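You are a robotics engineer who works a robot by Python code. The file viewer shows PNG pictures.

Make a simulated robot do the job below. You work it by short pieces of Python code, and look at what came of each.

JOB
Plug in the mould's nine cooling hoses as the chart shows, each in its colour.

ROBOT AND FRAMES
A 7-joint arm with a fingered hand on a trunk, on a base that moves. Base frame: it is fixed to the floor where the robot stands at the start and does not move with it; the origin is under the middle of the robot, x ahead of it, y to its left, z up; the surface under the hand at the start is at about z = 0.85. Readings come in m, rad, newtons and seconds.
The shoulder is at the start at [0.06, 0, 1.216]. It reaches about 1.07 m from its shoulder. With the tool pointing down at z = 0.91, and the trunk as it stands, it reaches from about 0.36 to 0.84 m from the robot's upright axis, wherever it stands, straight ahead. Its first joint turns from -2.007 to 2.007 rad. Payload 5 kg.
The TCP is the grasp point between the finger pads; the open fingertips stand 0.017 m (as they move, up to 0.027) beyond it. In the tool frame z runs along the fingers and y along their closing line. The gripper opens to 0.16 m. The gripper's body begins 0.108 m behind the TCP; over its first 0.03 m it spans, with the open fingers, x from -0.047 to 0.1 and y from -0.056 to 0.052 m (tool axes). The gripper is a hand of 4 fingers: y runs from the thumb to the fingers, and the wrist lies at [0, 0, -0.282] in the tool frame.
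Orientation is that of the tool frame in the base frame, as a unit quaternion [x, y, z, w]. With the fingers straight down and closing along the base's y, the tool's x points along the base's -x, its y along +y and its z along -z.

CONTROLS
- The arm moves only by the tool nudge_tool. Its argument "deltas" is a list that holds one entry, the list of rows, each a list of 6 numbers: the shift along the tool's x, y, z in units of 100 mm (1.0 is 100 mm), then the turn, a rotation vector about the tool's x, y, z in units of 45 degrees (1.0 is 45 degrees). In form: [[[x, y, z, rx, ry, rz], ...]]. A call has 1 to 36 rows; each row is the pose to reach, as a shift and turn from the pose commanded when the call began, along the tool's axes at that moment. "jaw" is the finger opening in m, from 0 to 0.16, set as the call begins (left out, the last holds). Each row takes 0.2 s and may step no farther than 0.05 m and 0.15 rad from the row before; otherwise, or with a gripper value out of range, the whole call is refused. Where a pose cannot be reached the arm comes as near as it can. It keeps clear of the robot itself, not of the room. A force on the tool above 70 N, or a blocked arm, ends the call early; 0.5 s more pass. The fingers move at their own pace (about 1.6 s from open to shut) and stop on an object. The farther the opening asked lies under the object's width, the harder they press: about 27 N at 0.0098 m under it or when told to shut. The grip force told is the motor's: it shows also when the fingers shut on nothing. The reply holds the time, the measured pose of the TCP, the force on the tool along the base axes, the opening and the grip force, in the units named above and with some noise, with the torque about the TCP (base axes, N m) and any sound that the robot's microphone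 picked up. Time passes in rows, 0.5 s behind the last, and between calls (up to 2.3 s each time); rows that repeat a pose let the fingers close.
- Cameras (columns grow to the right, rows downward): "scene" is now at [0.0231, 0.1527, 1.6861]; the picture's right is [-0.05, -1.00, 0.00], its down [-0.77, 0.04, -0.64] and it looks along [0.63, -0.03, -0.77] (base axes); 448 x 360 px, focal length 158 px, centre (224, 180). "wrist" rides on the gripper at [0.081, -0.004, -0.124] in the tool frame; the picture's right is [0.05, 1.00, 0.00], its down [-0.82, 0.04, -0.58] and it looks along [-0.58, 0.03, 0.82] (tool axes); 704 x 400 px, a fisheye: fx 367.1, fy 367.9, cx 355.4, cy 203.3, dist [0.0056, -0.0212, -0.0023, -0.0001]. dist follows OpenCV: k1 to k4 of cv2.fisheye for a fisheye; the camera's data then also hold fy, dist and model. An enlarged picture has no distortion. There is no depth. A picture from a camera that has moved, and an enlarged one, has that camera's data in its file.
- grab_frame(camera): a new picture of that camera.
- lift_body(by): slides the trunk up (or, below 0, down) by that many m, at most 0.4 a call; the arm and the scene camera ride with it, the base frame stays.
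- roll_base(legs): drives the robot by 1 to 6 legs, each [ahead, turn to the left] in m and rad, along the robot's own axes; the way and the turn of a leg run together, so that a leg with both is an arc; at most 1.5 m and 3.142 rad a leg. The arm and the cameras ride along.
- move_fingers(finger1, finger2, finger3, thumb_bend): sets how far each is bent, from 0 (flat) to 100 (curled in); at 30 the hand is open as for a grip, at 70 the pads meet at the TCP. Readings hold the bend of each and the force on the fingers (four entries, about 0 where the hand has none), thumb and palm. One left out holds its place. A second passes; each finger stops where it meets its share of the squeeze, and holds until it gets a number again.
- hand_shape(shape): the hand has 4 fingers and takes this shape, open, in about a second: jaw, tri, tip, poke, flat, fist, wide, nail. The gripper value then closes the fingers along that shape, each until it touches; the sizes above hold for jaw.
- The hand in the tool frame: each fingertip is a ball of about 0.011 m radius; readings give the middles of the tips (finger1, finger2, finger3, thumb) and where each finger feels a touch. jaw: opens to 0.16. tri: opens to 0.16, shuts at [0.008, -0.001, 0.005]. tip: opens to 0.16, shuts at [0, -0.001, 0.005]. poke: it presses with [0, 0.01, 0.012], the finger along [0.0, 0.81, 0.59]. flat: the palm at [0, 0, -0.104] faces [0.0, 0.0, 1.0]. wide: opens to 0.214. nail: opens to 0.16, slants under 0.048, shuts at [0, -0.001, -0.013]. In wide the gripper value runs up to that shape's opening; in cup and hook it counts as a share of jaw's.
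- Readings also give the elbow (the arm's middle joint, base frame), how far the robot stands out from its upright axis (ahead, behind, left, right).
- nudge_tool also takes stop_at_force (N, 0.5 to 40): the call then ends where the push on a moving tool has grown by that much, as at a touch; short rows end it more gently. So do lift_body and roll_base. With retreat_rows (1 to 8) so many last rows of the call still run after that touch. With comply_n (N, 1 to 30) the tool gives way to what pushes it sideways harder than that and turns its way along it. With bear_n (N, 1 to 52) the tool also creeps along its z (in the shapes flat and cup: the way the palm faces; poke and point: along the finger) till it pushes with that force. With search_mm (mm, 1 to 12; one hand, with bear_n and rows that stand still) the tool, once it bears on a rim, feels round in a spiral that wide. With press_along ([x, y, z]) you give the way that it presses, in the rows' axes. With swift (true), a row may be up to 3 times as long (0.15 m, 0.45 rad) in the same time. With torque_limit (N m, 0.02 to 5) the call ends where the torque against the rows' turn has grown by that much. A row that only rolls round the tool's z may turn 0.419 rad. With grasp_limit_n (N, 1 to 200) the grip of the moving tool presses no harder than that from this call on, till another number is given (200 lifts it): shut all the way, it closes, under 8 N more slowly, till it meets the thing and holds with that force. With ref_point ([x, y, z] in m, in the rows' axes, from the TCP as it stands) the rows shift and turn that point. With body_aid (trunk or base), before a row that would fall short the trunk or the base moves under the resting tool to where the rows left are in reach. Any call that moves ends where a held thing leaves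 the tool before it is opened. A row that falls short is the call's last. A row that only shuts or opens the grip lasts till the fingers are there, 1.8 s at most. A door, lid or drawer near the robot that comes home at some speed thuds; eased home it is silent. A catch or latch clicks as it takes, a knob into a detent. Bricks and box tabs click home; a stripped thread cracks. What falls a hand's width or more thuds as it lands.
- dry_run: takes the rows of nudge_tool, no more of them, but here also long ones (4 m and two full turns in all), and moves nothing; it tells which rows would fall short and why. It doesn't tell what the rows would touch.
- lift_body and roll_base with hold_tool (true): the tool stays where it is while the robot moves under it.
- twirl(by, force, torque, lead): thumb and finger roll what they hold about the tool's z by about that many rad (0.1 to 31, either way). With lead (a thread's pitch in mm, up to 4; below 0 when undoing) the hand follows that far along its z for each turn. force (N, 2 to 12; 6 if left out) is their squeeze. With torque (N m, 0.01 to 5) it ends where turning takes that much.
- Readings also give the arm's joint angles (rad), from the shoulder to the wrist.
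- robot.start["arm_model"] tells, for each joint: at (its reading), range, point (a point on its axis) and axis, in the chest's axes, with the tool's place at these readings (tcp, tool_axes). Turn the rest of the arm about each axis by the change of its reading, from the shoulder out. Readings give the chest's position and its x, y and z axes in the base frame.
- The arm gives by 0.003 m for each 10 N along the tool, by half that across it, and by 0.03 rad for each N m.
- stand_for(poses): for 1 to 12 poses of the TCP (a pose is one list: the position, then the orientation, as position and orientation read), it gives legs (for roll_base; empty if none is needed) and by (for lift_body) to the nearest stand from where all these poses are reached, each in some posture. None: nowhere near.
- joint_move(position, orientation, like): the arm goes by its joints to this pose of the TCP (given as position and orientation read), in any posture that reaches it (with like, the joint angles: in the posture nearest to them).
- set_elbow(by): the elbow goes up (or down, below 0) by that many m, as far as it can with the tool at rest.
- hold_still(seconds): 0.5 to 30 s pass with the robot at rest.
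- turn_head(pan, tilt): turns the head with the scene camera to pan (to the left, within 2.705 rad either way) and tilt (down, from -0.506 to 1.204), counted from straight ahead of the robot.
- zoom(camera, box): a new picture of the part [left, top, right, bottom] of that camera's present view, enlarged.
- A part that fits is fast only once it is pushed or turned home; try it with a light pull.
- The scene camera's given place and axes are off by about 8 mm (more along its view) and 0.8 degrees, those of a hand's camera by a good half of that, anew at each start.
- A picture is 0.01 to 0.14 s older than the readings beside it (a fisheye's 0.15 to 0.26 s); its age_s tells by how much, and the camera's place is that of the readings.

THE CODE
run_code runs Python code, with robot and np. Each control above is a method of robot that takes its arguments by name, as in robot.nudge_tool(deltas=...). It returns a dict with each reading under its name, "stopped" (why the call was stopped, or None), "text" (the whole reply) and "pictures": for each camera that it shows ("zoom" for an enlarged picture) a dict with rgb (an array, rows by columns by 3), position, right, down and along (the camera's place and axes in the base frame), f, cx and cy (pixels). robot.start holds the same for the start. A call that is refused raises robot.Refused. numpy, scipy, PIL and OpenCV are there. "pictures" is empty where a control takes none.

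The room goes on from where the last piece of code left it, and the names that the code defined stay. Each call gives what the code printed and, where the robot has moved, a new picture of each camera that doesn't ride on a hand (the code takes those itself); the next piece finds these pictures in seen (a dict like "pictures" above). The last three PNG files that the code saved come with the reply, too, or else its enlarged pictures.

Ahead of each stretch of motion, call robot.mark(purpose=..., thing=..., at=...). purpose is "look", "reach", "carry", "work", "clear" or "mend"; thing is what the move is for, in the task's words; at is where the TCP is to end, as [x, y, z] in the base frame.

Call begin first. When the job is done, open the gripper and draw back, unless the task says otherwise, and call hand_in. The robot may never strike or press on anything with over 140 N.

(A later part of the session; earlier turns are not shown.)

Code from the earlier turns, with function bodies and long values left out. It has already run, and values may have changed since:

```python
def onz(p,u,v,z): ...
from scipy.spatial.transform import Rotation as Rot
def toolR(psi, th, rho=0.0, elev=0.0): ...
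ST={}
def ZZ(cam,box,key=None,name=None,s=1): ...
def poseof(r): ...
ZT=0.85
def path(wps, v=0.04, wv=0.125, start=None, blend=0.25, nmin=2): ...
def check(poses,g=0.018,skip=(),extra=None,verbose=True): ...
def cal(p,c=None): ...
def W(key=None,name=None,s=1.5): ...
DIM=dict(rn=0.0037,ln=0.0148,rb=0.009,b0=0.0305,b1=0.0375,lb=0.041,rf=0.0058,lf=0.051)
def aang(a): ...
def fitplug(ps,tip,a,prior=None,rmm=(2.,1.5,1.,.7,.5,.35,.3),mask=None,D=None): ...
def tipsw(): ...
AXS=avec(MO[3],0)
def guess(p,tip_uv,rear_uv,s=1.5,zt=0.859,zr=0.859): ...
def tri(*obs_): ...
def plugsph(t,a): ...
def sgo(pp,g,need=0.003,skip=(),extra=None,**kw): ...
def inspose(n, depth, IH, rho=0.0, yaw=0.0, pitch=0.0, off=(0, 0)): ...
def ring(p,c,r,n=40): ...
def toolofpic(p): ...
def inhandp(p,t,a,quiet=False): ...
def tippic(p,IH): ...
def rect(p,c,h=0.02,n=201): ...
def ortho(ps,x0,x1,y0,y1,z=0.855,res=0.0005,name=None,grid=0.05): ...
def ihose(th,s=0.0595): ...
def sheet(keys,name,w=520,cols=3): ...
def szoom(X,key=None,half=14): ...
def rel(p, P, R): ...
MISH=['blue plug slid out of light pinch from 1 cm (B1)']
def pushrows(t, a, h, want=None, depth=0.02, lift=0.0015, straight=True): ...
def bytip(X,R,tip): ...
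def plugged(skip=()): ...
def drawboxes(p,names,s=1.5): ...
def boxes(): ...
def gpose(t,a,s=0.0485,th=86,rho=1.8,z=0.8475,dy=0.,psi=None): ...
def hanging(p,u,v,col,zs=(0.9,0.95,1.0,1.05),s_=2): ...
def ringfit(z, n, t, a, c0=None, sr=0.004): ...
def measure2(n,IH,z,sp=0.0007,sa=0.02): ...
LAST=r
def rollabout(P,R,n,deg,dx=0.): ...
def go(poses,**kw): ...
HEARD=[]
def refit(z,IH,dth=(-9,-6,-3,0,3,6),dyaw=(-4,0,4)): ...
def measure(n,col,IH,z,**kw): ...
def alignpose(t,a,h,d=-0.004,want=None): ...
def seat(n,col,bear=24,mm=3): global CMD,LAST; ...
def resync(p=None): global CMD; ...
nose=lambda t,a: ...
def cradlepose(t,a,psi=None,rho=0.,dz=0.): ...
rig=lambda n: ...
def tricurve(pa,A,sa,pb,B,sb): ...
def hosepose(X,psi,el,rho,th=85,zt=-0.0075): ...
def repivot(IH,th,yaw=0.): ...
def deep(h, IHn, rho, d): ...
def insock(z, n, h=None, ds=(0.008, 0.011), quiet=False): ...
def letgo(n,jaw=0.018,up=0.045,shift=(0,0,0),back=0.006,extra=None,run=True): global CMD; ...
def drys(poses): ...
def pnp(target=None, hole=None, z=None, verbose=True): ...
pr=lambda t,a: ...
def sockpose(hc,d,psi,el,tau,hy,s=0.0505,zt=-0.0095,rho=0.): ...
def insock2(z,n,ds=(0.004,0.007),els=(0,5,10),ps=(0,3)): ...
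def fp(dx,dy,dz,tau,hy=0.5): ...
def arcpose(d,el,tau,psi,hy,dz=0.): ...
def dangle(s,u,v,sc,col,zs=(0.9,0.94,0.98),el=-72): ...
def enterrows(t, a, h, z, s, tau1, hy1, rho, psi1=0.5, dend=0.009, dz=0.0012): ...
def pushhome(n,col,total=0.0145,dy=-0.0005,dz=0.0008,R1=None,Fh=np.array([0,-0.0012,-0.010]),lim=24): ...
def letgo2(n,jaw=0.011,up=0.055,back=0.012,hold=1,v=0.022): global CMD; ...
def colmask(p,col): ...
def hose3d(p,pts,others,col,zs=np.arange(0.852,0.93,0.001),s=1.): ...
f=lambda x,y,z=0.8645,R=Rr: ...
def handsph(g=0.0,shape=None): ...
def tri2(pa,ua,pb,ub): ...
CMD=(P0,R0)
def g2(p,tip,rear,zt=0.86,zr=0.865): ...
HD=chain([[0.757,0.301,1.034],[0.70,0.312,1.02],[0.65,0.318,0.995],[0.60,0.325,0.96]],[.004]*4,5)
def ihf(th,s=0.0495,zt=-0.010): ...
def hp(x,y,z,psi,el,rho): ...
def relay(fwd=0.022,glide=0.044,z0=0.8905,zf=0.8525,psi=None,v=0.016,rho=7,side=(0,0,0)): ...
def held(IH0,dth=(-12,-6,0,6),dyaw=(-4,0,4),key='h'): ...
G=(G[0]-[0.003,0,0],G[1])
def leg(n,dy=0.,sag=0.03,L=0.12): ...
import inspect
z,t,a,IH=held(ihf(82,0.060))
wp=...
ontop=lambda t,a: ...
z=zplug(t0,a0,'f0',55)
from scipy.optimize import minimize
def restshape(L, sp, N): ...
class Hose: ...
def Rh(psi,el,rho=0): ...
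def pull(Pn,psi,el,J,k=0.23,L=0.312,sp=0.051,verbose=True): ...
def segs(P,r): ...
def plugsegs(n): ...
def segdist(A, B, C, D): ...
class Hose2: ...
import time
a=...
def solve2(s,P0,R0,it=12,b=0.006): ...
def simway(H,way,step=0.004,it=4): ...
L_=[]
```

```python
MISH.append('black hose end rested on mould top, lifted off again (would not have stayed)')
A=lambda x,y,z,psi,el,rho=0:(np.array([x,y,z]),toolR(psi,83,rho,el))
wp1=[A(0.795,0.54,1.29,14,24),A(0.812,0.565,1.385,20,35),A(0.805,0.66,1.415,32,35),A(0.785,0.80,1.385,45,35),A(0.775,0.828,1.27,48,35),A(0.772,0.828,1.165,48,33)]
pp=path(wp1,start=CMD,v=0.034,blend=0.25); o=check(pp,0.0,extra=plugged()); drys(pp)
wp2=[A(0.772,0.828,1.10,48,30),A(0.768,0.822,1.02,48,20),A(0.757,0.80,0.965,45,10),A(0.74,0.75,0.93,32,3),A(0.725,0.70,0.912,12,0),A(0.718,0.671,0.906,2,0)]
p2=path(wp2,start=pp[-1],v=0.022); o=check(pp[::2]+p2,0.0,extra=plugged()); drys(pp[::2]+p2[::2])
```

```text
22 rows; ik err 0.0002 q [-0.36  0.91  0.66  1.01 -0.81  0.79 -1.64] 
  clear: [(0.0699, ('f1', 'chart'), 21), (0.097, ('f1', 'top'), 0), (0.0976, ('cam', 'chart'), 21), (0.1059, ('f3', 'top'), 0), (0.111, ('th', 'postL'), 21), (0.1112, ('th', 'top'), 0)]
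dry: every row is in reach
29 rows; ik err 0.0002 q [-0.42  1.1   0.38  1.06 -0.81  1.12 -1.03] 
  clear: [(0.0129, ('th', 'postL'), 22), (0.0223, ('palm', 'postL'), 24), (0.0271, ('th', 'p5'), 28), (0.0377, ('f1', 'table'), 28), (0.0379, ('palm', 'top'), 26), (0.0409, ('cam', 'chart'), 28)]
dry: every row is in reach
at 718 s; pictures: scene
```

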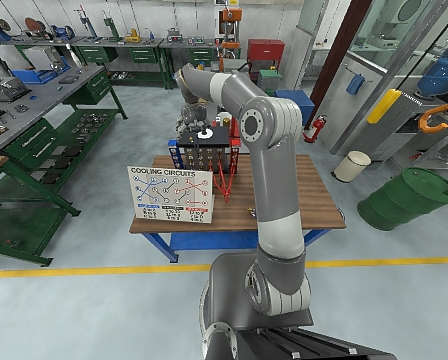

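```python
robot.mark(purpose='mend',thing='black hose: lay its free end on the bench, where it can be picked up',at=[0.757,0.80,0.965])
pp=path(wp1+wp2[:3],start=CMD,v=0.032,blend=0.25); drys(pp)
r=sgo(pp,0.0,0.01,exact=True); tipsw(); w=W('w4','w.png',1.5)
```

```text
dry: every row is in reach
29 rows; ik err 0.0002 q [-0.53  1.28  0.53  0.6  -0.87  1.23 -1.86] 
  clear: [(0.0353, ('th', 'postL'), 28), (0.0469, ('palm', 'postL'), 28), (0.0507, ('cam', 'chart'), 25), (0.0512, ('palm', 'chart'), 26), (0.0558, ('f1', 'chart'), 23), (0.0725, ('wr', 'postL'), 28)]
t 725.1 pos [0.758, 0.7991, 0.9659] F [0.1, 0.1, 0.0] T [0.0, 0.01, 0.02] gap 0.0 gf 27.0 q [-0.545, 1.292, 0.504, 0.553, -0.853, 1.258, -1.89] stopped None
  > touch: [-, [-0.0077, 0.0037, -0.0095], -, [-0.008, -0.006, -0.0111]]
  > joints allow a turn about the tool's z of: [5.061, -1.047]
  err mm [ 1.  -0.9  0.9] deg 0.36
[[0.0302, 0.0945, 0.0052], [0.0002, 0.0095, -0.0121], [-0.0298, 0.0945, 0.0052], [0.0003, -0.0122, -0.014]] [0.0, 1.4, 0.1, 0.0, 3.2, 0.1] z [0.9521, 0.9774, 0.9695, 0.9792]
at 725 s; pictures: scene, w.png
```

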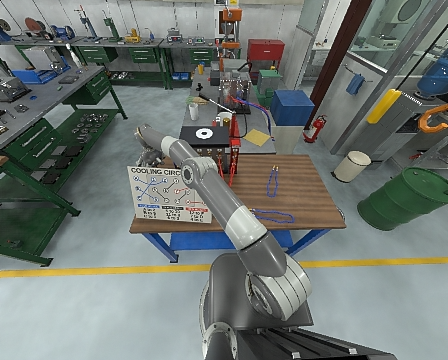

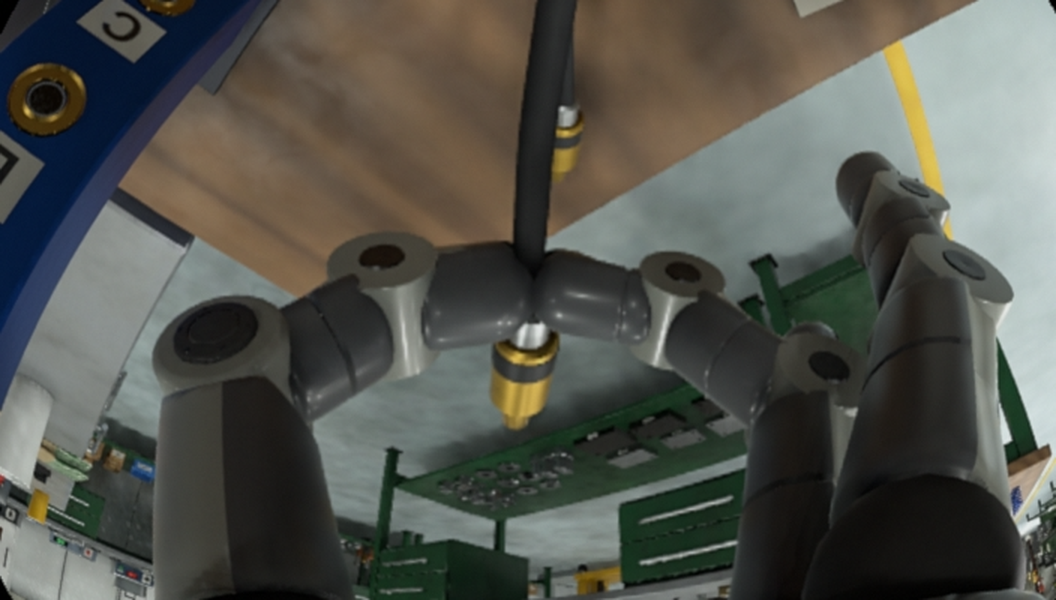

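```python
w=ST['w4']; t0,a0=guess(w,(558,185),(568,108),s=1.5); print('free tip',np.round(t0,3),'heading %.0f'%np.degrees(aang(a0)[0]),'joint',np.round(t0-a0*0.052,3))
z=ZZ('wrist',[280,150,430,330]); t,a,inl=refit(z,IH); IH=inhandp(z,t,a)
G=inspose('C',-0.016,IH,0,0,0); G=(G[0]-[0.003,0,0],G[1]); print(np.round(G[0],4))
wp=[A(0.745,0.765,0.935,42,5),A(0.728,0.715,0.915,22,1),G]
pp=path(wp,start=CMD,v=0.02,wv=0.1); drys(pp); check(pp,0.0,extra=plugged())
print('tip path',[np.round(P+R@IH[0],3).tolist() for P,R in pp[::2]])
```

```text
len 0.04359306317816831
free tip [0.791 0.852 0.859] heading 44 joint [0.753 0.815 0.859]
Traceback (most recent call last):
  File "code398", line 2, in <module>
    z=ZZ('wrist',[280,150,430,330]); t,a,inl=refit(z,IH); IH=inhandp(z,t,a)
                                             ~~~~~^^^^^^
  File "code133", line 9, in refit
    out.sort(key=lambda o:-o[2]); t,a,inl=out[0]
                                          ~~~^^^
IndexError: list index out of range
at 725 s; pictures: 1250_zoom.png
```

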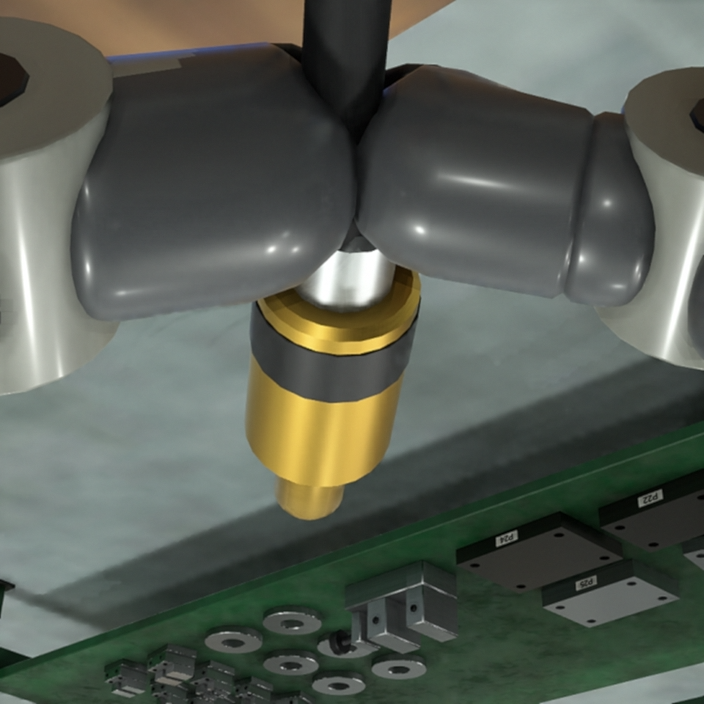

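```python
import traceback
print(IH)
try:
    t,a=tippic(z,IH); print(t,a); print(fitplug([z],t,a,rmm=(1.2,.8,.5,.35,.3,.25)))
except Exception: traceback.print_exc()
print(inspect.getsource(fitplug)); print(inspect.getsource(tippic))
```

```text
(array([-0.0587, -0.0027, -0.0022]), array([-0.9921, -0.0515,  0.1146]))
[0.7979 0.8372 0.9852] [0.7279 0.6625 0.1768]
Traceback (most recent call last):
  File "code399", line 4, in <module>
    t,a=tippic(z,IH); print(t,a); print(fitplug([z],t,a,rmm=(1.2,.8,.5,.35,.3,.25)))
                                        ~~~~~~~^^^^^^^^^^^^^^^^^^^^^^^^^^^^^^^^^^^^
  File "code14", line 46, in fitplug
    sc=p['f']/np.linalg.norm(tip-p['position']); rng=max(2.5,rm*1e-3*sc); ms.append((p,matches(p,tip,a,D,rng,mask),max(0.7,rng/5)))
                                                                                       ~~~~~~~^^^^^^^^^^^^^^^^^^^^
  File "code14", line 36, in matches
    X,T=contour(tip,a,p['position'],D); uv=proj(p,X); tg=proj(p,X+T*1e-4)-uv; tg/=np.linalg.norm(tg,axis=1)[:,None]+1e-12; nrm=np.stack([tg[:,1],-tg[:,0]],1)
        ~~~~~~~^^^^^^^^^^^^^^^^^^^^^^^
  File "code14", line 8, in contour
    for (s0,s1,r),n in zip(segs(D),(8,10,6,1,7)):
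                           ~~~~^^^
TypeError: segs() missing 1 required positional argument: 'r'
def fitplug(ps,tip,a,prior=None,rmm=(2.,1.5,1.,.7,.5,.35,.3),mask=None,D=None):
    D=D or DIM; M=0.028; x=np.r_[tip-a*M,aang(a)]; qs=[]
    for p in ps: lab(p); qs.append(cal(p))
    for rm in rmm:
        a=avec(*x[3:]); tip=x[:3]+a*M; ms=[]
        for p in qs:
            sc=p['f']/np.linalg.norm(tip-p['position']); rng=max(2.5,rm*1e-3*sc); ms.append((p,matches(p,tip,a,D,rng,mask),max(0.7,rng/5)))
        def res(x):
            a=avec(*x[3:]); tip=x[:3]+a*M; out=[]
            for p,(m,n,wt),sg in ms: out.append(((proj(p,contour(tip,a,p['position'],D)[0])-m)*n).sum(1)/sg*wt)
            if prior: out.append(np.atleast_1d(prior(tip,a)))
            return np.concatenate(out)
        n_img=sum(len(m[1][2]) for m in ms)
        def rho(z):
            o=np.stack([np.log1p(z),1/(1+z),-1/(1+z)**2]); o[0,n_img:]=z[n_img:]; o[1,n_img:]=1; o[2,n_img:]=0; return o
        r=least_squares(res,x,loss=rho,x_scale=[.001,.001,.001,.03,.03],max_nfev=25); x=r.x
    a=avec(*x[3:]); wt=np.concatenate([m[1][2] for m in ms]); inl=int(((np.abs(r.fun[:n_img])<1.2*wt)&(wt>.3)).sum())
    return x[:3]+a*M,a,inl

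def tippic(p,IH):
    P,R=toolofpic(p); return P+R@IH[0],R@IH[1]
at 725 s; pictures: none, as the robot has not moved
```

```python
import linecache,re
polysegs=segs
hits=[]
for i in range(1,400):
    ls=linecache.getlines('code%d'%i)
    for j,l in enumerate(ls):
        if re.match(r'(def (segs|plugsegs|segdist|pull|Rh|restshape|solve2|simway)\b|(segs|A|H4|H7|OBS|way|ZTOP|ontop|L_|SIM)\s*=)',l): hits.append((i,j,l.rstrip()[:230]))
for h_ in hits: print(h_)
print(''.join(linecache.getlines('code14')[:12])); print(DIM)
```

```text
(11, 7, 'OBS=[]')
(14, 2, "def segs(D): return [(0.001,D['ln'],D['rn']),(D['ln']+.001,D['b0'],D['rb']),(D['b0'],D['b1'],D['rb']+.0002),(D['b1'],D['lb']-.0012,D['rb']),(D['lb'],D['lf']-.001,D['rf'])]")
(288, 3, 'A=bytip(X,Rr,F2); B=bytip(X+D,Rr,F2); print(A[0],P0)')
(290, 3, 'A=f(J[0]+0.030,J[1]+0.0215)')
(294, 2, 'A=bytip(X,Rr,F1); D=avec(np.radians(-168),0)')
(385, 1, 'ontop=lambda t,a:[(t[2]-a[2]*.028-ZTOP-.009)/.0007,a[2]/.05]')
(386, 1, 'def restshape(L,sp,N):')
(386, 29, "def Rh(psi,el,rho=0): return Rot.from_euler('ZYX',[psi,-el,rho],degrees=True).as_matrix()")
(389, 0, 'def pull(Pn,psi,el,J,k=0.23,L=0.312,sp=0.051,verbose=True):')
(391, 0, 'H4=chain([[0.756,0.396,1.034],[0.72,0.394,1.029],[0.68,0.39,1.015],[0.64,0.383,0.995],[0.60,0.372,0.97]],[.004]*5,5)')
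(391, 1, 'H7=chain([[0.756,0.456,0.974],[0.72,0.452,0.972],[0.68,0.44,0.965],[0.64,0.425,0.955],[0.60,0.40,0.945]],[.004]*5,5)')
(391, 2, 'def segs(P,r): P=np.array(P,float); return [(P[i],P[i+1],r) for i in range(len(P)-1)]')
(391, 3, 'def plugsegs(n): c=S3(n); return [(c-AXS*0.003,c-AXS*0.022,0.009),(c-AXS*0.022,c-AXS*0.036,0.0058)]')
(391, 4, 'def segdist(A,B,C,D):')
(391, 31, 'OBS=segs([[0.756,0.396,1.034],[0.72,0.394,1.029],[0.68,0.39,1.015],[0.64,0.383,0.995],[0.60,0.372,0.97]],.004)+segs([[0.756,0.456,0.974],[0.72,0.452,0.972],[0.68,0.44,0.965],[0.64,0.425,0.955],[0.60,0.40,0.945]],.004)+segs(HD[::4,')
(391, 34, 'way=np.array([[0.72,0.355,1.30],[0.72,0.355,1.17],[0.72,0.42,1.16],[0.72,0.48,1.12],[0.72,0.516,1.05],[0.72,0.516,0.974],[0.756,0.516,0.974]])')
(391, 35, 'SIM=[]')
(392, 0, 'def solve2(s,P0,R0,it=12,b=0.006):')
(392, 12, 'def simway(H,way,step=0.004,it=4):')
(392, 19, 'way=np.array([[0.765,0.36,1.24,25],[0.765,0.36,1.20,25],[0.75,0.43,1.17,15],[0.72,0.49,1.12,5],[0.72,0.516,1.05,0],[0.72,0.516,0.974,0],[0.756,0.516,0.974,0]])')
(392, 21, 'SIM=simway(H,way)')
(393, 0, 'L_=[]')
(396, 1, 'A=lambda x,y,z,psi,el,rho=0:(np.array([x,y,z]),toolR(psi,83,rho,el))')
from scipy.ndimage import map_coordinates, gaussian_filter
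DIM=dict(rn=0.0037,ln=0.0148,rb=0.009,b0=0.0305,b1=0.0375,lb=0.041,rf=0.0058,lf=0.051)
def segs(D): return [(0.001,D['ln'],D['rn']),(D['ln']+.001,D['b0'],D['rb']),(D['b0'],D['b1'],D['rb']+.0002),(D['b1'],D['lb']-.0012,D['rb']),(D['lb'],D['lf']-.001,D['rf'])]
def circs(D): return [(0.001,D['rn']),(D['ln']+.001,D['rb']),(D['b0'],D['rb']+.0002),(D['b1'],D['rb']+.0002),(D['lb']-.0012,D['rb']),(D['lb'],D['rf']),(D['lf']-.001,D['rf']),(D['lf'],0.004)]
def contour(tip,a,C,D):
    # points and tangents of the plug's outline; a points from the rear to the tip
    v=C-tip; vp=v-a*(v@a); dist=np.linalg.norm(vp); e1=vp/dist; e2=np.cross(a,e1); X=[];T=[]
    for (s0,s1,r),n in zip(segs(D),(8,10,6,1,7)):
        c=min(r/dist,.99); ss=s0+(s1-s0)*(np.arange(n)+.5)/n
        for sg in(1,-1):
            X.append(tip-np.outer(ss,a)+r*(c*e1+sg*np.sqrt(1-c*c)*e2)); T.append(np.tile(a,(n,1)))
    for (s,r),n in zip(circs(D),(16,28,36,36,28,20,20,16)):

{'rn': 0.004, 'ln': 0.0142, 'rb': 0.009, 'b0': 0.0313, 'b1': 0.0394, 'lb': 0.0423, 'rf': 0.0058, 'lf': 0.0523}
at 725 s; pictures: none, as the robot has not moved
```

```python
exec(linecache.getlines('code14')[2])
t,a,inl=refit(z,IH); IH=inhandp(z,t,a)
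G=inspose('C',-0.016,IH,0,0,0); G=(G[0]-[0.003,0,0],G[1]); print(np.round(G[0],4))
HP=A
wp=[HP(0.745,0.765,0.935,42,5),HP(0.728,0.715,0.915,22,1),G]
pp=path(wp,start=CMD,v=0.02,wv=0.1); drys(pp); check(pp,0.0,extra=plugged())
print('tip path',[np.round(P+R@IH[0],3).tolist() for P,R in pp[::2]])
```

```text
in hand: s 0.0609 off [0.0005 0.0015 0.0046] theta 82.5 yaw -3.1 tip [-0.0598 -0.0032 -0.0005]
[0.7175 0.6712 0.9056]
dry: every row is in reach
11 rows; ik err 0.0001 q [-0.44  1.09  0.35  1.07 -0.78  1.1  -1.05] 
  clear: [(0.011, ('th', 'postL'), 2), (0.0216, ('palm', 'postL'), 4), (0.0274, ('th', 'p5'), 10), (0.0371, ('f1', 'table'), 10), (0.0389, ('palm', 'top'), 8), (0.0397, ('f1', 'gusL'), 6)]
tip path [[0.798, 0.831, 0.976], [0.792, 0.802, 0.951], [0.788, 0.767, 0.935], [0.784, 0.73, 0.924], [0.78, 0.693, 0.917], [0.777, 0.671, 0.914]]
at 725 s; pictures: scene
```

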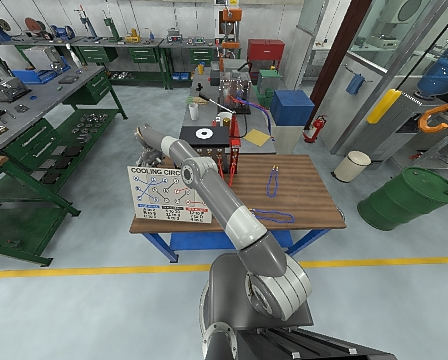

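```python
robot.mark(purpose='mend',thing='black hose: rest its plug loosely in the mouth of empty socket C for the moment',at=[float(x) for x in G[0]+[0.025,0,0]])
r=sgo(pp,0.0,0.008,exact=True,stop_at_force=None) if False else sgo(pp,0.0,0.008,exact=True)
z=ZZ('wrist',[280,150,430,330]); ZLAST=z; t,a,h,IH=measure('C','black',IH,z); w=W('w5','w.png',1.5)
```

```text
11 rows; ik err 0.0001 q [-0.44  1.09  0.35  1.07 -0.78  1.1  -1.05] 
  clear: [(0.011, ('th', 'postL'), 2), (0.0216, ('palm', 'postL'), 4), (0.0274, ('th', 'p5'), 10), (0.0371, ('f1', 'table'), 10), (0.0389, ('palm', 'top'), 8), (0.0397, ('f1', 'gusL'), 6)]
t 728.3 pos [0.7186, 0.6706, 0.9067] F [0.0, -0.1, -0.6] T [-0.03, 0.0, -0.02] gap 0.0 gf 11.8 q [-0.424, 1.103, 0.379, 1.068, -0.805, 1.103, -1.044] stopped None
  > touch: [-, [-0.007, 0.0038, -0.0073], -, [-0.0072, -0.0053, -0.0097]]
  > joints allow a turn about the tool's z of: [4.887, -2.094]
  err mm [ 1.1 -0.6  1.1] deg 0.41
held tip [0.7768 0.6708 0.9138] psi -0.0 el -0.3 inl 91
  in hand: s 0.0603 off [0.0006 0.0019 0.0047] theta 82.0 yaw -3.3 tip [-0.059  -0.003   0.0001]
  hole off [-0.1 -0.6] ring [-0.2 -1.2] r 5.4 sc 0.75  tip-hole mm [-19.   -0.    0.5]
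at 728 s; pictures: scene, o.png, w.png
```

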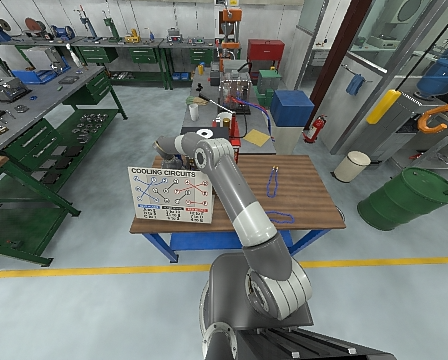

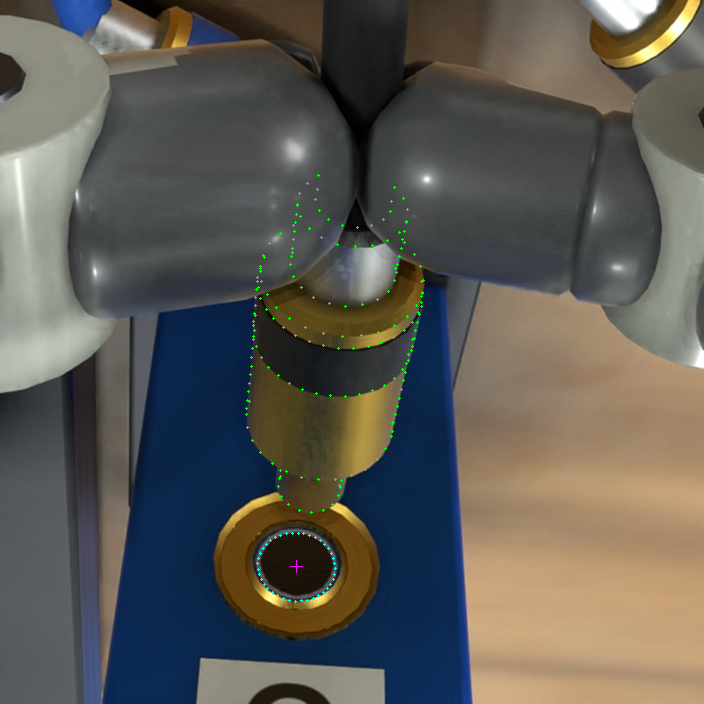

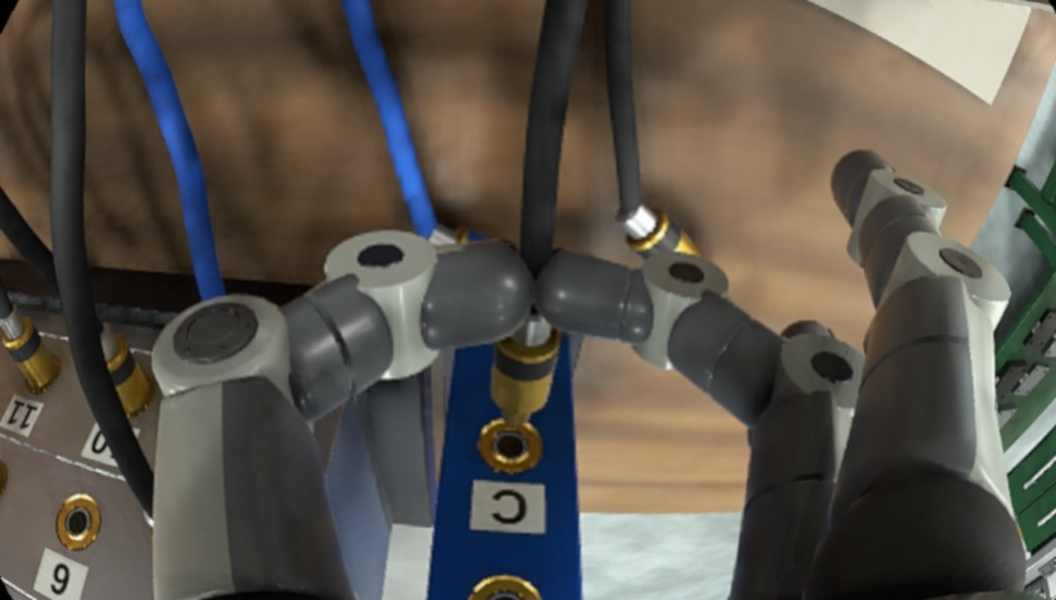

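```python
w=ST['w5']; q=cal(w)
for uv,zz in (((632,212),0.859),((690,250),0.859),((625,120),0.857),((617,10),0.856),((432,232),0.859),((390,110),0.854),((355,5),0.854)): print(uv,np.round(onz(q,uv[0]/1.5,uv[1]/1.5,zz),4))
z2=ZZ('wrist',[370,90,510,230],'y0','z.png',1)
ortho([w],0.62,0.84,0.54,0.84,z=0.857,res=0.0004,name='o.png')
```

```text
(632, 212) [0.728  0.7056 0.859 ]
(690, 250) [0.7414 0.7314 0.859 ]
(625, 120) [0.6948 0.6965 0.857 ]
(617, 10) [0.6597 0.6877 0.856 ]
(432, 232) [0.7448 0.6361 0.859 ]
(390, 110) [0.7003 0.6209 0.854 ]
(355, 5) [0.6648 0.6099 0.854 ]
at 728 s; pictures: z.png, o.png
```

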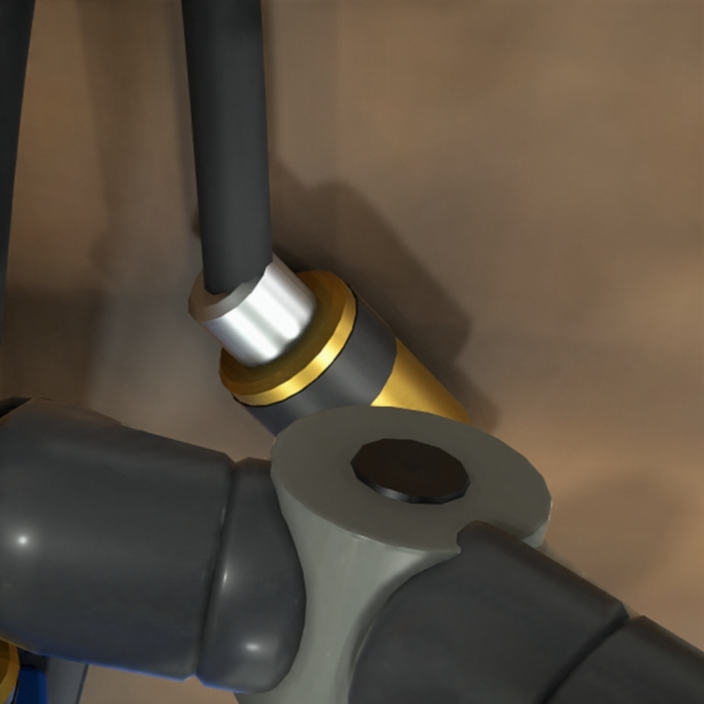

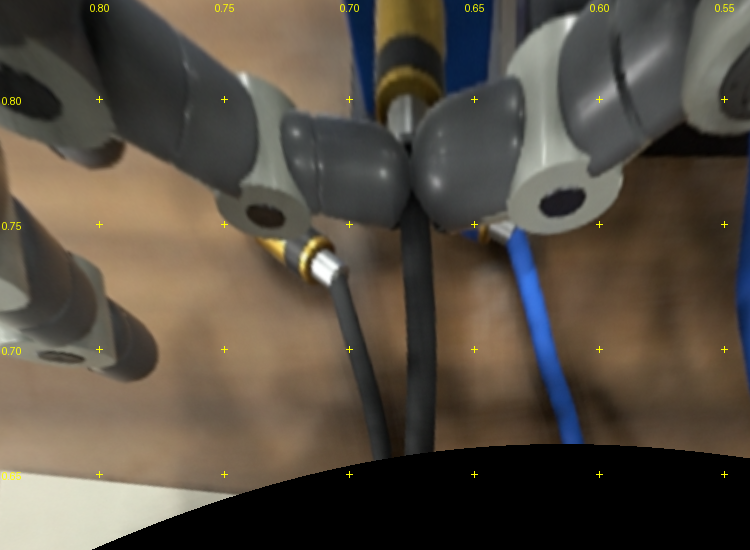

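```python
pp=[alignpose(t,a,h,d) for d in(-0.012,-0.006,-0.001,0.003,0.0065,0.009)]
r=sgo(pp,0.0,0.002,exact=True,stop_at_force=4); tipsw()
z=ZZ('wrist',[280,150,430,330],'pk'); t,a,h=insock2(z,'C',ds=(0.006,0.009),els=(0,4),ps=(0,2)); w=W('w6','w.png',1.5); print(HEARD[-2:])
```

```text
6 rows; ik err 0.0001 q [-0.43  1.17  0.37  0.93 -0.81  1.17 -1.11] 
  clear: [(0.0164, ('palm', 'postL'), 5), (0.0172, ('th', 'p5'), 5), (0.0195, ('palm', 'top'), 5), (0.0279, ('f3', 'postL'), 5), (0.0279, ('palm', 'mould'), 5), (0.0347, ('th', 'p9'), 5)]
t 730.3 pos [0.7428, 0.6703, 0.9065] F [1.2, 0.9, -0.5] T [-0.01, 0.01, -0.03] gap 0.0 gf 18.9 q [-0.431, 1.164, 0.372, 0.939, -0.81, 1.169, -1.117] stopped stopped in row 6: the force on the tool changed by as much as was asked; the commanded pose now lies on the row's line, as far along as the tool got
  > touch: [-, [-0.0079, 0.0038, -0.0091], -, [-0.0079, -0.0063, -0.0098]]
  > joints allow a turn about the tool's z of: [4.887, -1.92]
  > stopped in row 6: the force on the tool changed by as much as was asked; the commanded pose now lies on the row's line, as far along as the tool got
  err mm [-2.8 -1.1  1.8] deg 0.52
[[0.0305, 0.0955, 0.0043], [0.0005, 0.0083, -0.0111], [-0.0303, 0.0946, 0.0039], [0.0004, -0.0126, -0.013]] [0.0, 0.9, 0.1, 0.0, 2.4, 0.0] z [0.8984, 0.9175, 0.9069, 0.9193]
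  hole off [ 0.2 -0.4]
  depth 4.5 psi -1.1 el 0.8 inl 89
  depth 4.5 psi -1.1 el 0.8 inl 89
  depth 4.5 psi -1.1 el 0.8 inl 89
  in hand: s 0.0601 off [0.0004 0.0019 0.0046] theta 83.2 yaw -4.3 tip [-0.0591 -0.0041 -0.0013]
[(664.4, 'heard: snap'), (689.3, 'heard: snap')]
at 730 s; pictures: scene, o.png, w.png
```

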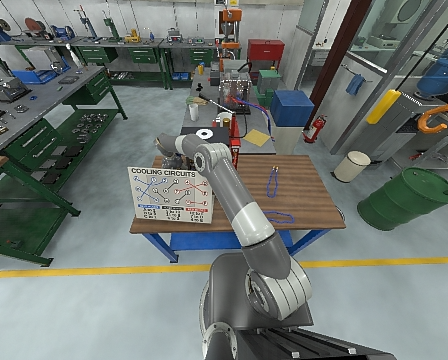

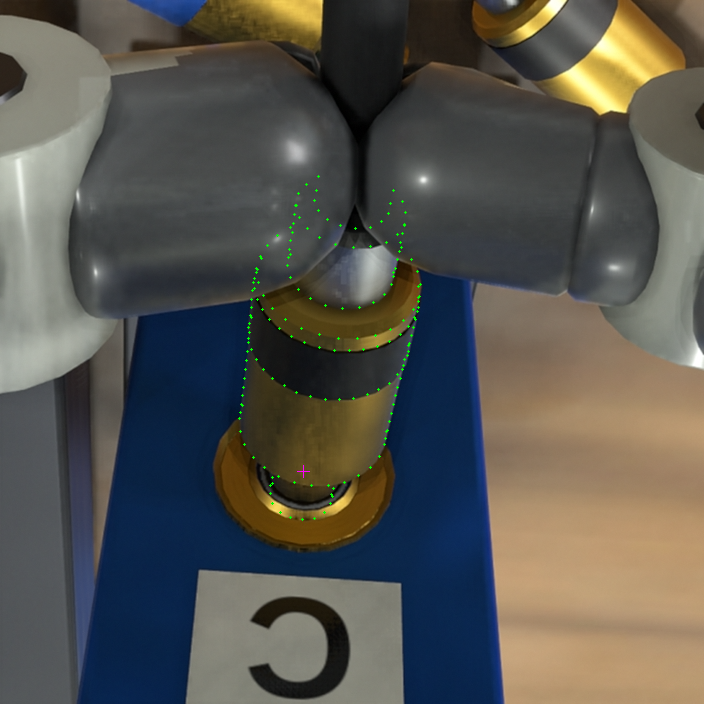

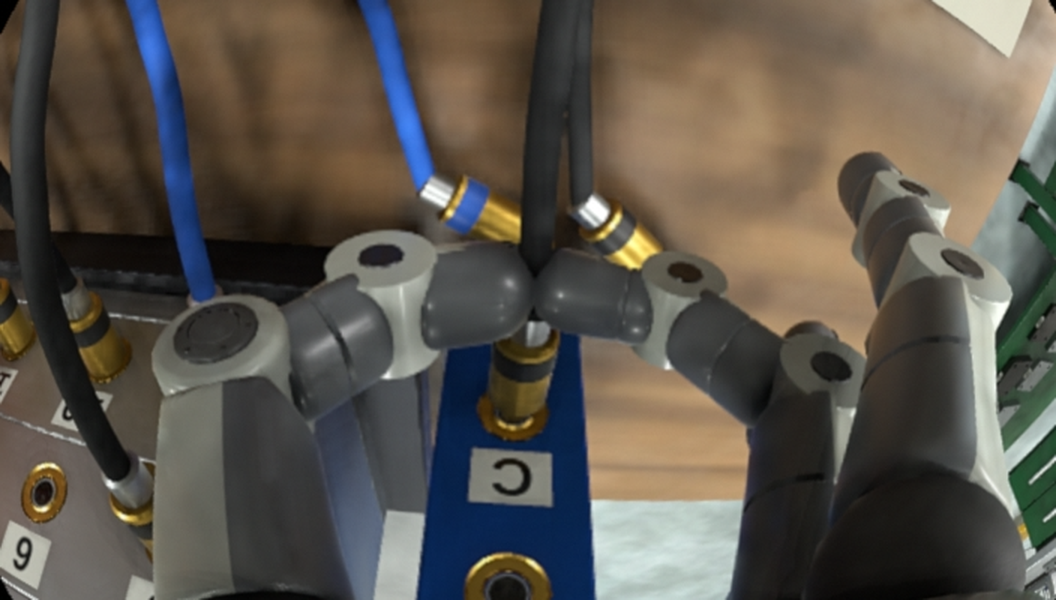

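```python
P0,R0=poseof(LAST); Rc=pp[-1][1]; Pc=P0-np.array([0.0008,-0.0006,0.0011]); CMD=None
pp2=[(P0+AXS*d+np.array([0,0.0003,-0.0003])*d/0.006,R0) for d in(0.002,0.004,0.006)]
r=go(pp2,stop_at_force=8); tipsw()
z=ZZ('wrist',[280,150,430,330],'pk'); t,a,h=insock2(z,'C',ds=(0.006,0.009),els=(0,4),ps=(0,2)); print(HEARD[-2:])
```

```text
t 731.4 pos [0.7465, 0.6732, 0.9055] F [-5.5, -0.7, -0.1] T [-0.01, -0.06, 0.0] gap 0.0 gf 27.2 q [-0.435, 1.176, 0.372, 0.915, -0.808, 1.183, -1.131] stopped None
  > touch: [-, [-0.007, 0.004, -0.0083], -, [-0.0074, -0.0054, -0.0105]]
  > joints allow a turn about the tool's z of: [4.712, -1.92]
  err mm [-2.3  2.6 -0.7] deg 0.00
[[0.0301, 0.0944, 0.004], [0.0005, 0.0083, -0.0111], [-0.0295, 0.0933, 0.0053], [0.0004, -0.0126, -0.013]] [0.0, 1.5, 0.0, 0.0, 4.7, 0.0] z [0.8977, 0.9165, 0.9044, 0.9183]
  hole off [0.2 0. ]
  depth 7.3 psi -2.6 el 1.2 inl 80
  depth 7.3 psi -2.6 el 1.2 inl 80
  depth 7.7 psi -2.7 el 1.6 inl 71
  in hand: s 0.0595 off [0.0003 0.0019 0.0047] theta 83.5 yaw -5.8 tip [-0.0584 -0.0056 -0.0016]
[(664.4, 'heard: snap'), (689.3, 'heard: snap')]
at 731 s; pictures: scene, o.png
```

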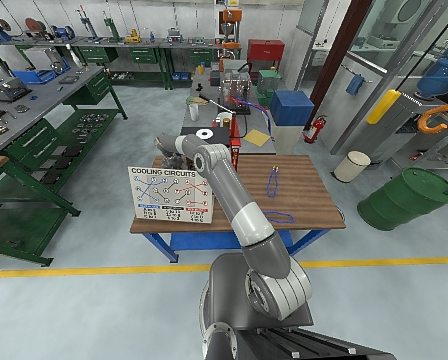

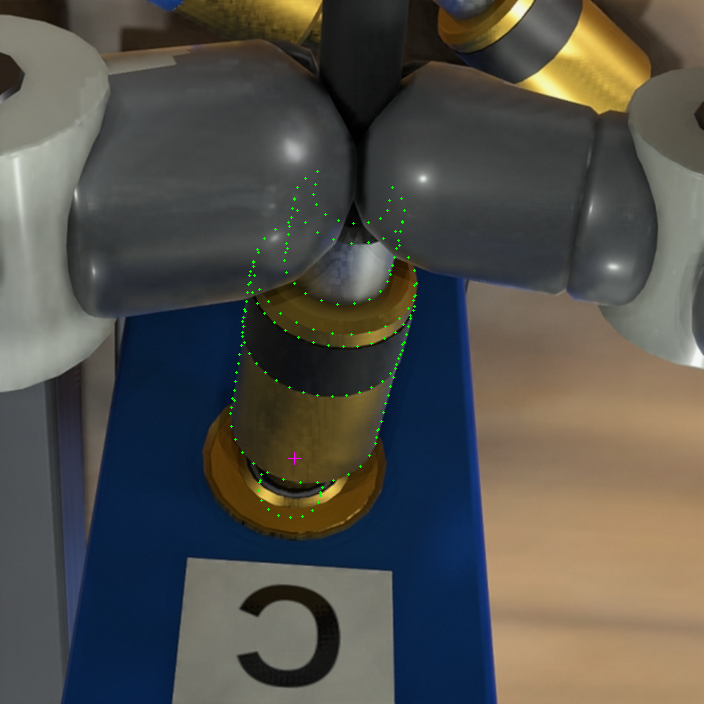

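```python
Pc,Rc=CMD; Pn=Pc-AXS*0.0033+[0,-0.001,0]
r=go([((Pc+Pn)/2,Rc),(Pn,Rc),(Pn,Rc),(Pn,Rc)],exact=True); tipsw()
z=ZZ('wrist',[280,150,430,330],'pk'); t,a,h=insock2(z,'C',ds=(0.005,0.008),els=(0,4),ps=(-2,1))
```

```text
t 732.7 pos [0.7448, 0.671, 0.9057] F [-0.9, 1.0, 0.9] T [0.01, -0.03, -0.03] gap 0.0 gf 11.9 q [-0.429, 1.169, 0.372, 0.93, -0.808, 1.173, -1.126] stopped None
  > mean force: [-0.98, -0.14, 0.03]
  > touch: [-, [-0.0061, 0.0036, -0.0093], -, [-0.0086, -0.0049, -0.0096]]
  > joints allow a turn about the tool's z of: [4.887, -1.92]
  err mm [-0.7  1.4 -0.5] deg 0.11
[[0.0306, 0.0926, 0.0047], [-0.0002, 0.0094, -0.0109], [-0.0305, 0.0917, 0.0054], [0.0004, -0.0126, -0.013]] [0.0, 1.0, 0.0, 0.0, 1.8, 0.1] z [0.897, 0.9165, 0.9045, 0.9185]
  hole off [ 0.6 -0.2]
  depth 6.4 psi 0.2 el 1.5 inl 82
  depth 6.4 psi 0.2 el 1.5 inl 82
  depth 6.4 psi 0.2 el 1.5 inl 81
  in hand: s 0.0599 off [0.0004 0.0018 0.0048] theta 83.9 yaw -3.1 tip [-0.0591 -0.0029 -0.0018]
at 733 s; pictures: scene, o.png
```

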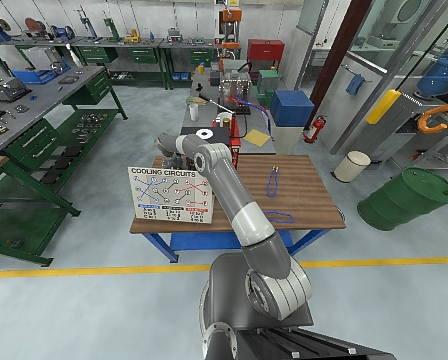

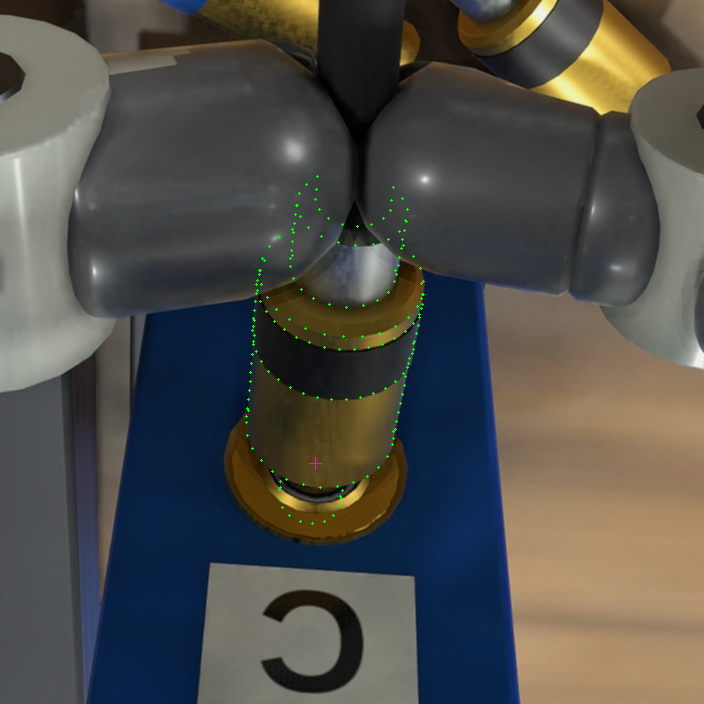

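```python
def segclosest(A_,B_,C_,D_):
    d1=(B_-A_)[:,None]; d2=(D_-C_)[None]; r=A_[:,None]-C_[None]; a=(d1*d1).sum(-1); e=(d2*d2).sum(-1); f=(d2*r).sum(-1); c=(d1*r).sum(-1); b=(d1*d2).sum(-1)
    den=a*e-b*b+1e-16; s=np.clip((b*f-c*e)/den,0,1); t=np.clip((b*s+f)/e,0,1); s=np.clip((b*t-c)/a,0,1); v=r+d1*s[...,None]-d2*t[...,None]; return s,v
class Rod:
    # Cartesian rod: isotropic bending about a rest hairpin whose plane is free; overdamped steps with Coulomb friction. Units: m, plug weights
    def __init__(s,obs,L=0.312,sp=0.051,N=10,k=0.23,mh=0.3,mu=1.,mup=0.3,kt=0.02):
        s.D=np.diff(restshape(L,sp,N),axis=0); s.N=N; s.k=k; s.mh=mh; s.mu=mu; s.mup=mup; s.kt=kt; s.x=np.zeros(3*N+3); s.x[0]=-np.pi/2; s.tw=-np.pi/2
        s.C=np.array([o[0] for o in obs]); s.Dd=np.array([o[1] for o in obs]); s.r=np.array([o[2] for o in obs]); s.rr=np.r_[[0.004]*N,0.0058,0.009,0.004]; s.K=1200.; s.prev=None
    def geo(s,x,P0,R0):
        rv=x.reshape(-1,3).copy(); rv[0,1:]=0; Rs=Rot.from_rotvec(rv).as_matrix(); R=R0; p=P0; X=[p]; Rp=[]
        for i in range(s.N): Rp.append(R); R=R@Rs[i]; p=p+R@s.D[i]; X.append(p)
        Rp.append(R); a=(R@Rs[s.N])[:,0]; X=np.array(X); J=X[-1]
        return X,a,np.vstack([X[:-1],J+a*0.003,J+a*0.017,J+a*0.035]),np.vstack([X[1:],J+a*0.017,J+a*0.031,J+a*0.048]),np.array(Rp),rv
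    def contacts(s,A_,B_):
        u,v=segclosest(A_,B_,s.C,s.Dd); dist=np.linalg.norm(v,axis=-1); pen=s.rr[:,None]+s.r[None]-dist; out=[]
        for i,j in zip(*np.nonzero(pen>0)): out.append((i,u[i,j],v[i,j]/dist[i,j],pen[i,j],s.mu if (i<s.N or s.r[j]<0.005) else s.mup))
        for i in range(len(A_)):
            for uu,Q in((1.,B_[i]),)+(((0.,A_[i]),) if i>=s.N else ()):
                if Q[2]-s.rr[i]<ZT: out.append((i,uu,np.array([0,0,1.]),ZT-Q[2]+s.rr[i],s.mu if i<s.N else s.mup))
                if Q[0]+s.rr[i]>0.795 and Q[2]<1.1: out.append((i,uu,np.array([-1.,0,0]),Q[0]+s.rr[i]-0.795,s.mup))
        return out
    def step(s,P0,R0,b=0.01):
        old=s.prev
        def EG(x):
            X,a,A_,B_,Rp,rv=s.geo(x,P0,R0); pts=[];F=[];lk=[]
            e=0.5*s.k*(x[3:-3]@x[3:-3])+0.5*0.008*(x[-3:]@x[-3:])+0.5*s.kt*(x[0]-s.tw)**2
            mid=(X[1:]+X[:-1])/2; e+=s.mh*mid[:,2].mean()+X[-1,2]+a[2]*0.024
            for i in range(s.N): pts.append(mid[i]); F.append([0,0,s.mh/s.N]); lk.append(i)
            pts.append(X[-1]+a*0.024); F.append([0,0,1.]); lk.append(s.N)
            for i,u,n,pen,mu in s.contacts(A_,B_): e+=0.5*s.K*pen**2; pts.append(A_[i]+(B_[i]-A_[i])*u); F.append(-s.K*pen*n); lk.append(min(i,s.N))
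            if old:
                for i,u,n,pen,mu in old[2]:
                    p=A_[i]+(B_[i]-A_[i])*u; dl=p-(old[0][i]+(old[1][i]-old[0][i])*u); dl=dl-n*(dl@n); q=np.sqrt(dl@dl+1e-9); c=mu*s.K*pen; e+=c*q; pts.append(p); F.append(c*dl/q); lk.append(min(i,s.N))
            pts=np.array(pts); F=np.array(F); lk=np.array(lk); g=np.zeros((s.N+1,3))
            for j in range(s.N+1):
                m=lk>=j; T=Rp[j].T@np.cross(pts[m]-X[j],F[m]).sum(0); w=rv[j]; th=np.linalg.norm(w)+1e-9
                g[j]=T-(1-np.cos(th))/th**2*np.cross(w,T)+(th-np.sin(th))/th**3*np.cross(w,np.cross(w,T))
            g[0,1:]=0; g=g.ravel(); g[3:-3]+=s.k*x[3:-3]; g[-3:]+=0.008*x[-3:]; g[0]+=s.kt*(x[0]-s.tw)
            return e*100,g*100
        bb=np.full(len(s.x),b); bb[0]=b*2.5; bb[-3:]=b*8; r=minimize(EG,s.x,jac=True,method='L-BFGS-B',bounds=list(zip(s.x-bb,s.x+bb)),options=dict(maxiter=60)); s.x=r.x
        s.tw=np.clip(s.tw,s.x[0]-1.5,s.x[0]+1.5); X,a,A_,B_,_,_=s.geo(s.x,P0,R0); s.prev=(A_,B_,s.contacts(A_,B_)); return X,a
def runrod(Rd,way,step=0.002,tag=''):
    t_=time.time(); out=[]
    for _ in range(60): Rd.step(way[0,:3],Rh(way[0,4],way[0,3]),b=0.03)
    for i in range(len(way)-1):
        n=int(np.ceil(max(np.linalg.norm(way[i+1,:3]-way[i,:3])/step,np.abs(way[i+1,3:]-way[i,3:]).max()/0.8)))
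        for j in range(1,n+4): q=way[i]+(way[i+1]-way[i])*min(1,j/n); X,a=Rd.step(q[:3],Rh(q[4],q[3]),b=0.007)
        out.append((X,a)); print(tag,np.round(q,3),'joint',np.round(X[-1],3),'plug psi %.0f el %.0f'%tuple(np.degrees(aang(a))),'apex',np.round(X[5],3),'leg-6',np.round(X[-3],3),[(int(c[0]),round(c[3]*Rd.K,2)) for c in Rd.prev[2]],'%.0fs'%(time.time()-t_),flush=True)
    return out
OB4=polysegs([[0.756,0.396,1.034],[0.72,0.394,1.025],[0.68,0.39,1.005],[0.64,0.383,0.98],[0.60,0.372,0.955]],.004)+polysegs([[0.756,0.456,0.974],[0.72,0.452,0.972],[0.68,0.44,0.965],[0.64,0.425,0.955],[0.60,0.40,0.945]],.004)+polysegs(HD[::4,:3],.004)+sum([plugsegs(n) for n in('4','D','8','7','E')],[])
wayM=np.array([[0.775,0.365,1.34,35,0],[0.775,0.365,1.235,35,0],[0.765,0.42,1.185,30,-5],[0.735,0.47,1.13,18,-8],[0.722,0.505,1.06,6,-4],[0.722,0.516,0.974,0,0],[0.75,0.516,0.974,0,0]])
for mu in(1.,0.5): SM=runrod(Rod(OB4,mu=mu),wayM,tag='mu%.1f'%mu)
```

```text
mu1.0 [ 0.775  0.365  1.235 35.     0.   ] joint [0.742 0.365 1.012] plug psi -0 el -83 apex [0.659 0.365 1.138] leg-6 [0.712 0.365 1.067] [] 2s
mu1.0 [ 0.765  0.42   1.185 30.    -5.   ] joint [0.74  0.377 0.993] plug psi -22 el -80 apex [0.642 0.417 1.1  ] leg-6 [0.702 0.391 1.04 ] [(8, np.float64(0.43))] 7s
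mu1.0 [ 0.735  0.47   1.13  18.    -8.   ] joint [0.747 0.374 1.002] plug psi -22 el -76 apex [0.62  0.428 1.059] leg-6 [0.696 0.393 1.033] [(8, np.float64(1.02))] 18s
mu1.0 [ 0.722  0.505  1.06   6.    -4.   ] joint [0.744 0.374 1.002] plug psi -21 el -75 apex [0.612 0.426 1.049] leg-6 [0.692 0.393 1.03 ] [(8, np.float64(1.45))] 28s
mu1.0 [0.722 0.516 0.974 0.    0.   ] joint [0.74  0.365 1.005] plug psi -34 el -73 apex [0.617 0.446 1.029] leg-6 [0.69  0.396 1.026] [(8, np.float64(2.09))] 36s
mu1.0 [0.75  0.516 0.974 0.    0.   ] joint [0.734 0.359 1.004] plug psi -45 el -74 apex [0.631 0.462 1.028] leg-6 [0.692 0.399 1.026] [(8, np.float64(2.18))] 39s
mu0.5 [ 0.775  0.365  1.235 35.     0.   ] joint [0.742 0.365 1.012] plug psi -0 el -83 apex [0.659 0.365 1.138] leg-6 [0.712 0.365 1.067] [] 2s
mu0.5 [ 0.765  0.42   1.185 30.    -5.   ] joint [0.735 0.376 0.984] plug psi -21 el -82 apex [0.643 0.414 1.098] leg-6 [0.7   0.389 1.034] [(8, np.float64(0.43))] 6s
mu0.5 [ 0.735  0.47   1.13  18.    -8.   ] joint [0.717 0.367 0.978] plug psi -29 el -79 apex [0.612 0.431 1.064] leg-6 [0.677 0.39  1.02 ] [(8, np.float64(1.07))] 13s
mu0.5 [ 0.722  0.505  1.06   6.    -4.   ] joint [0.7   0.362 0.975] plug psi -36 el -78 apex [0.595 0.442 1.047] leg-6 [0.659 0.391 1.012] [(8, np.float64(1.52))] 22s
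mu0.5 [0.722 0.516 0.974 0.    0.   ] joint [0.689 0.353 0.978] plug psi -48 el -75 apex [0.597 0.462 1.018] leg-6 [0.651 0.394 1.005] [(8, np.float64(2.03))] 31s
mu0.5 [0.75  0.516 0.974 0.    0.   ] joint [0.679 0.347 0.976] plug psi -63 el -75 apex [0.618 0.475 1.02 ] leg-6 [0.654 0.396 1.005] [(8, np.float64(2.14))] 33s
at 733 s; pictures: none, as the robot has not moved
```

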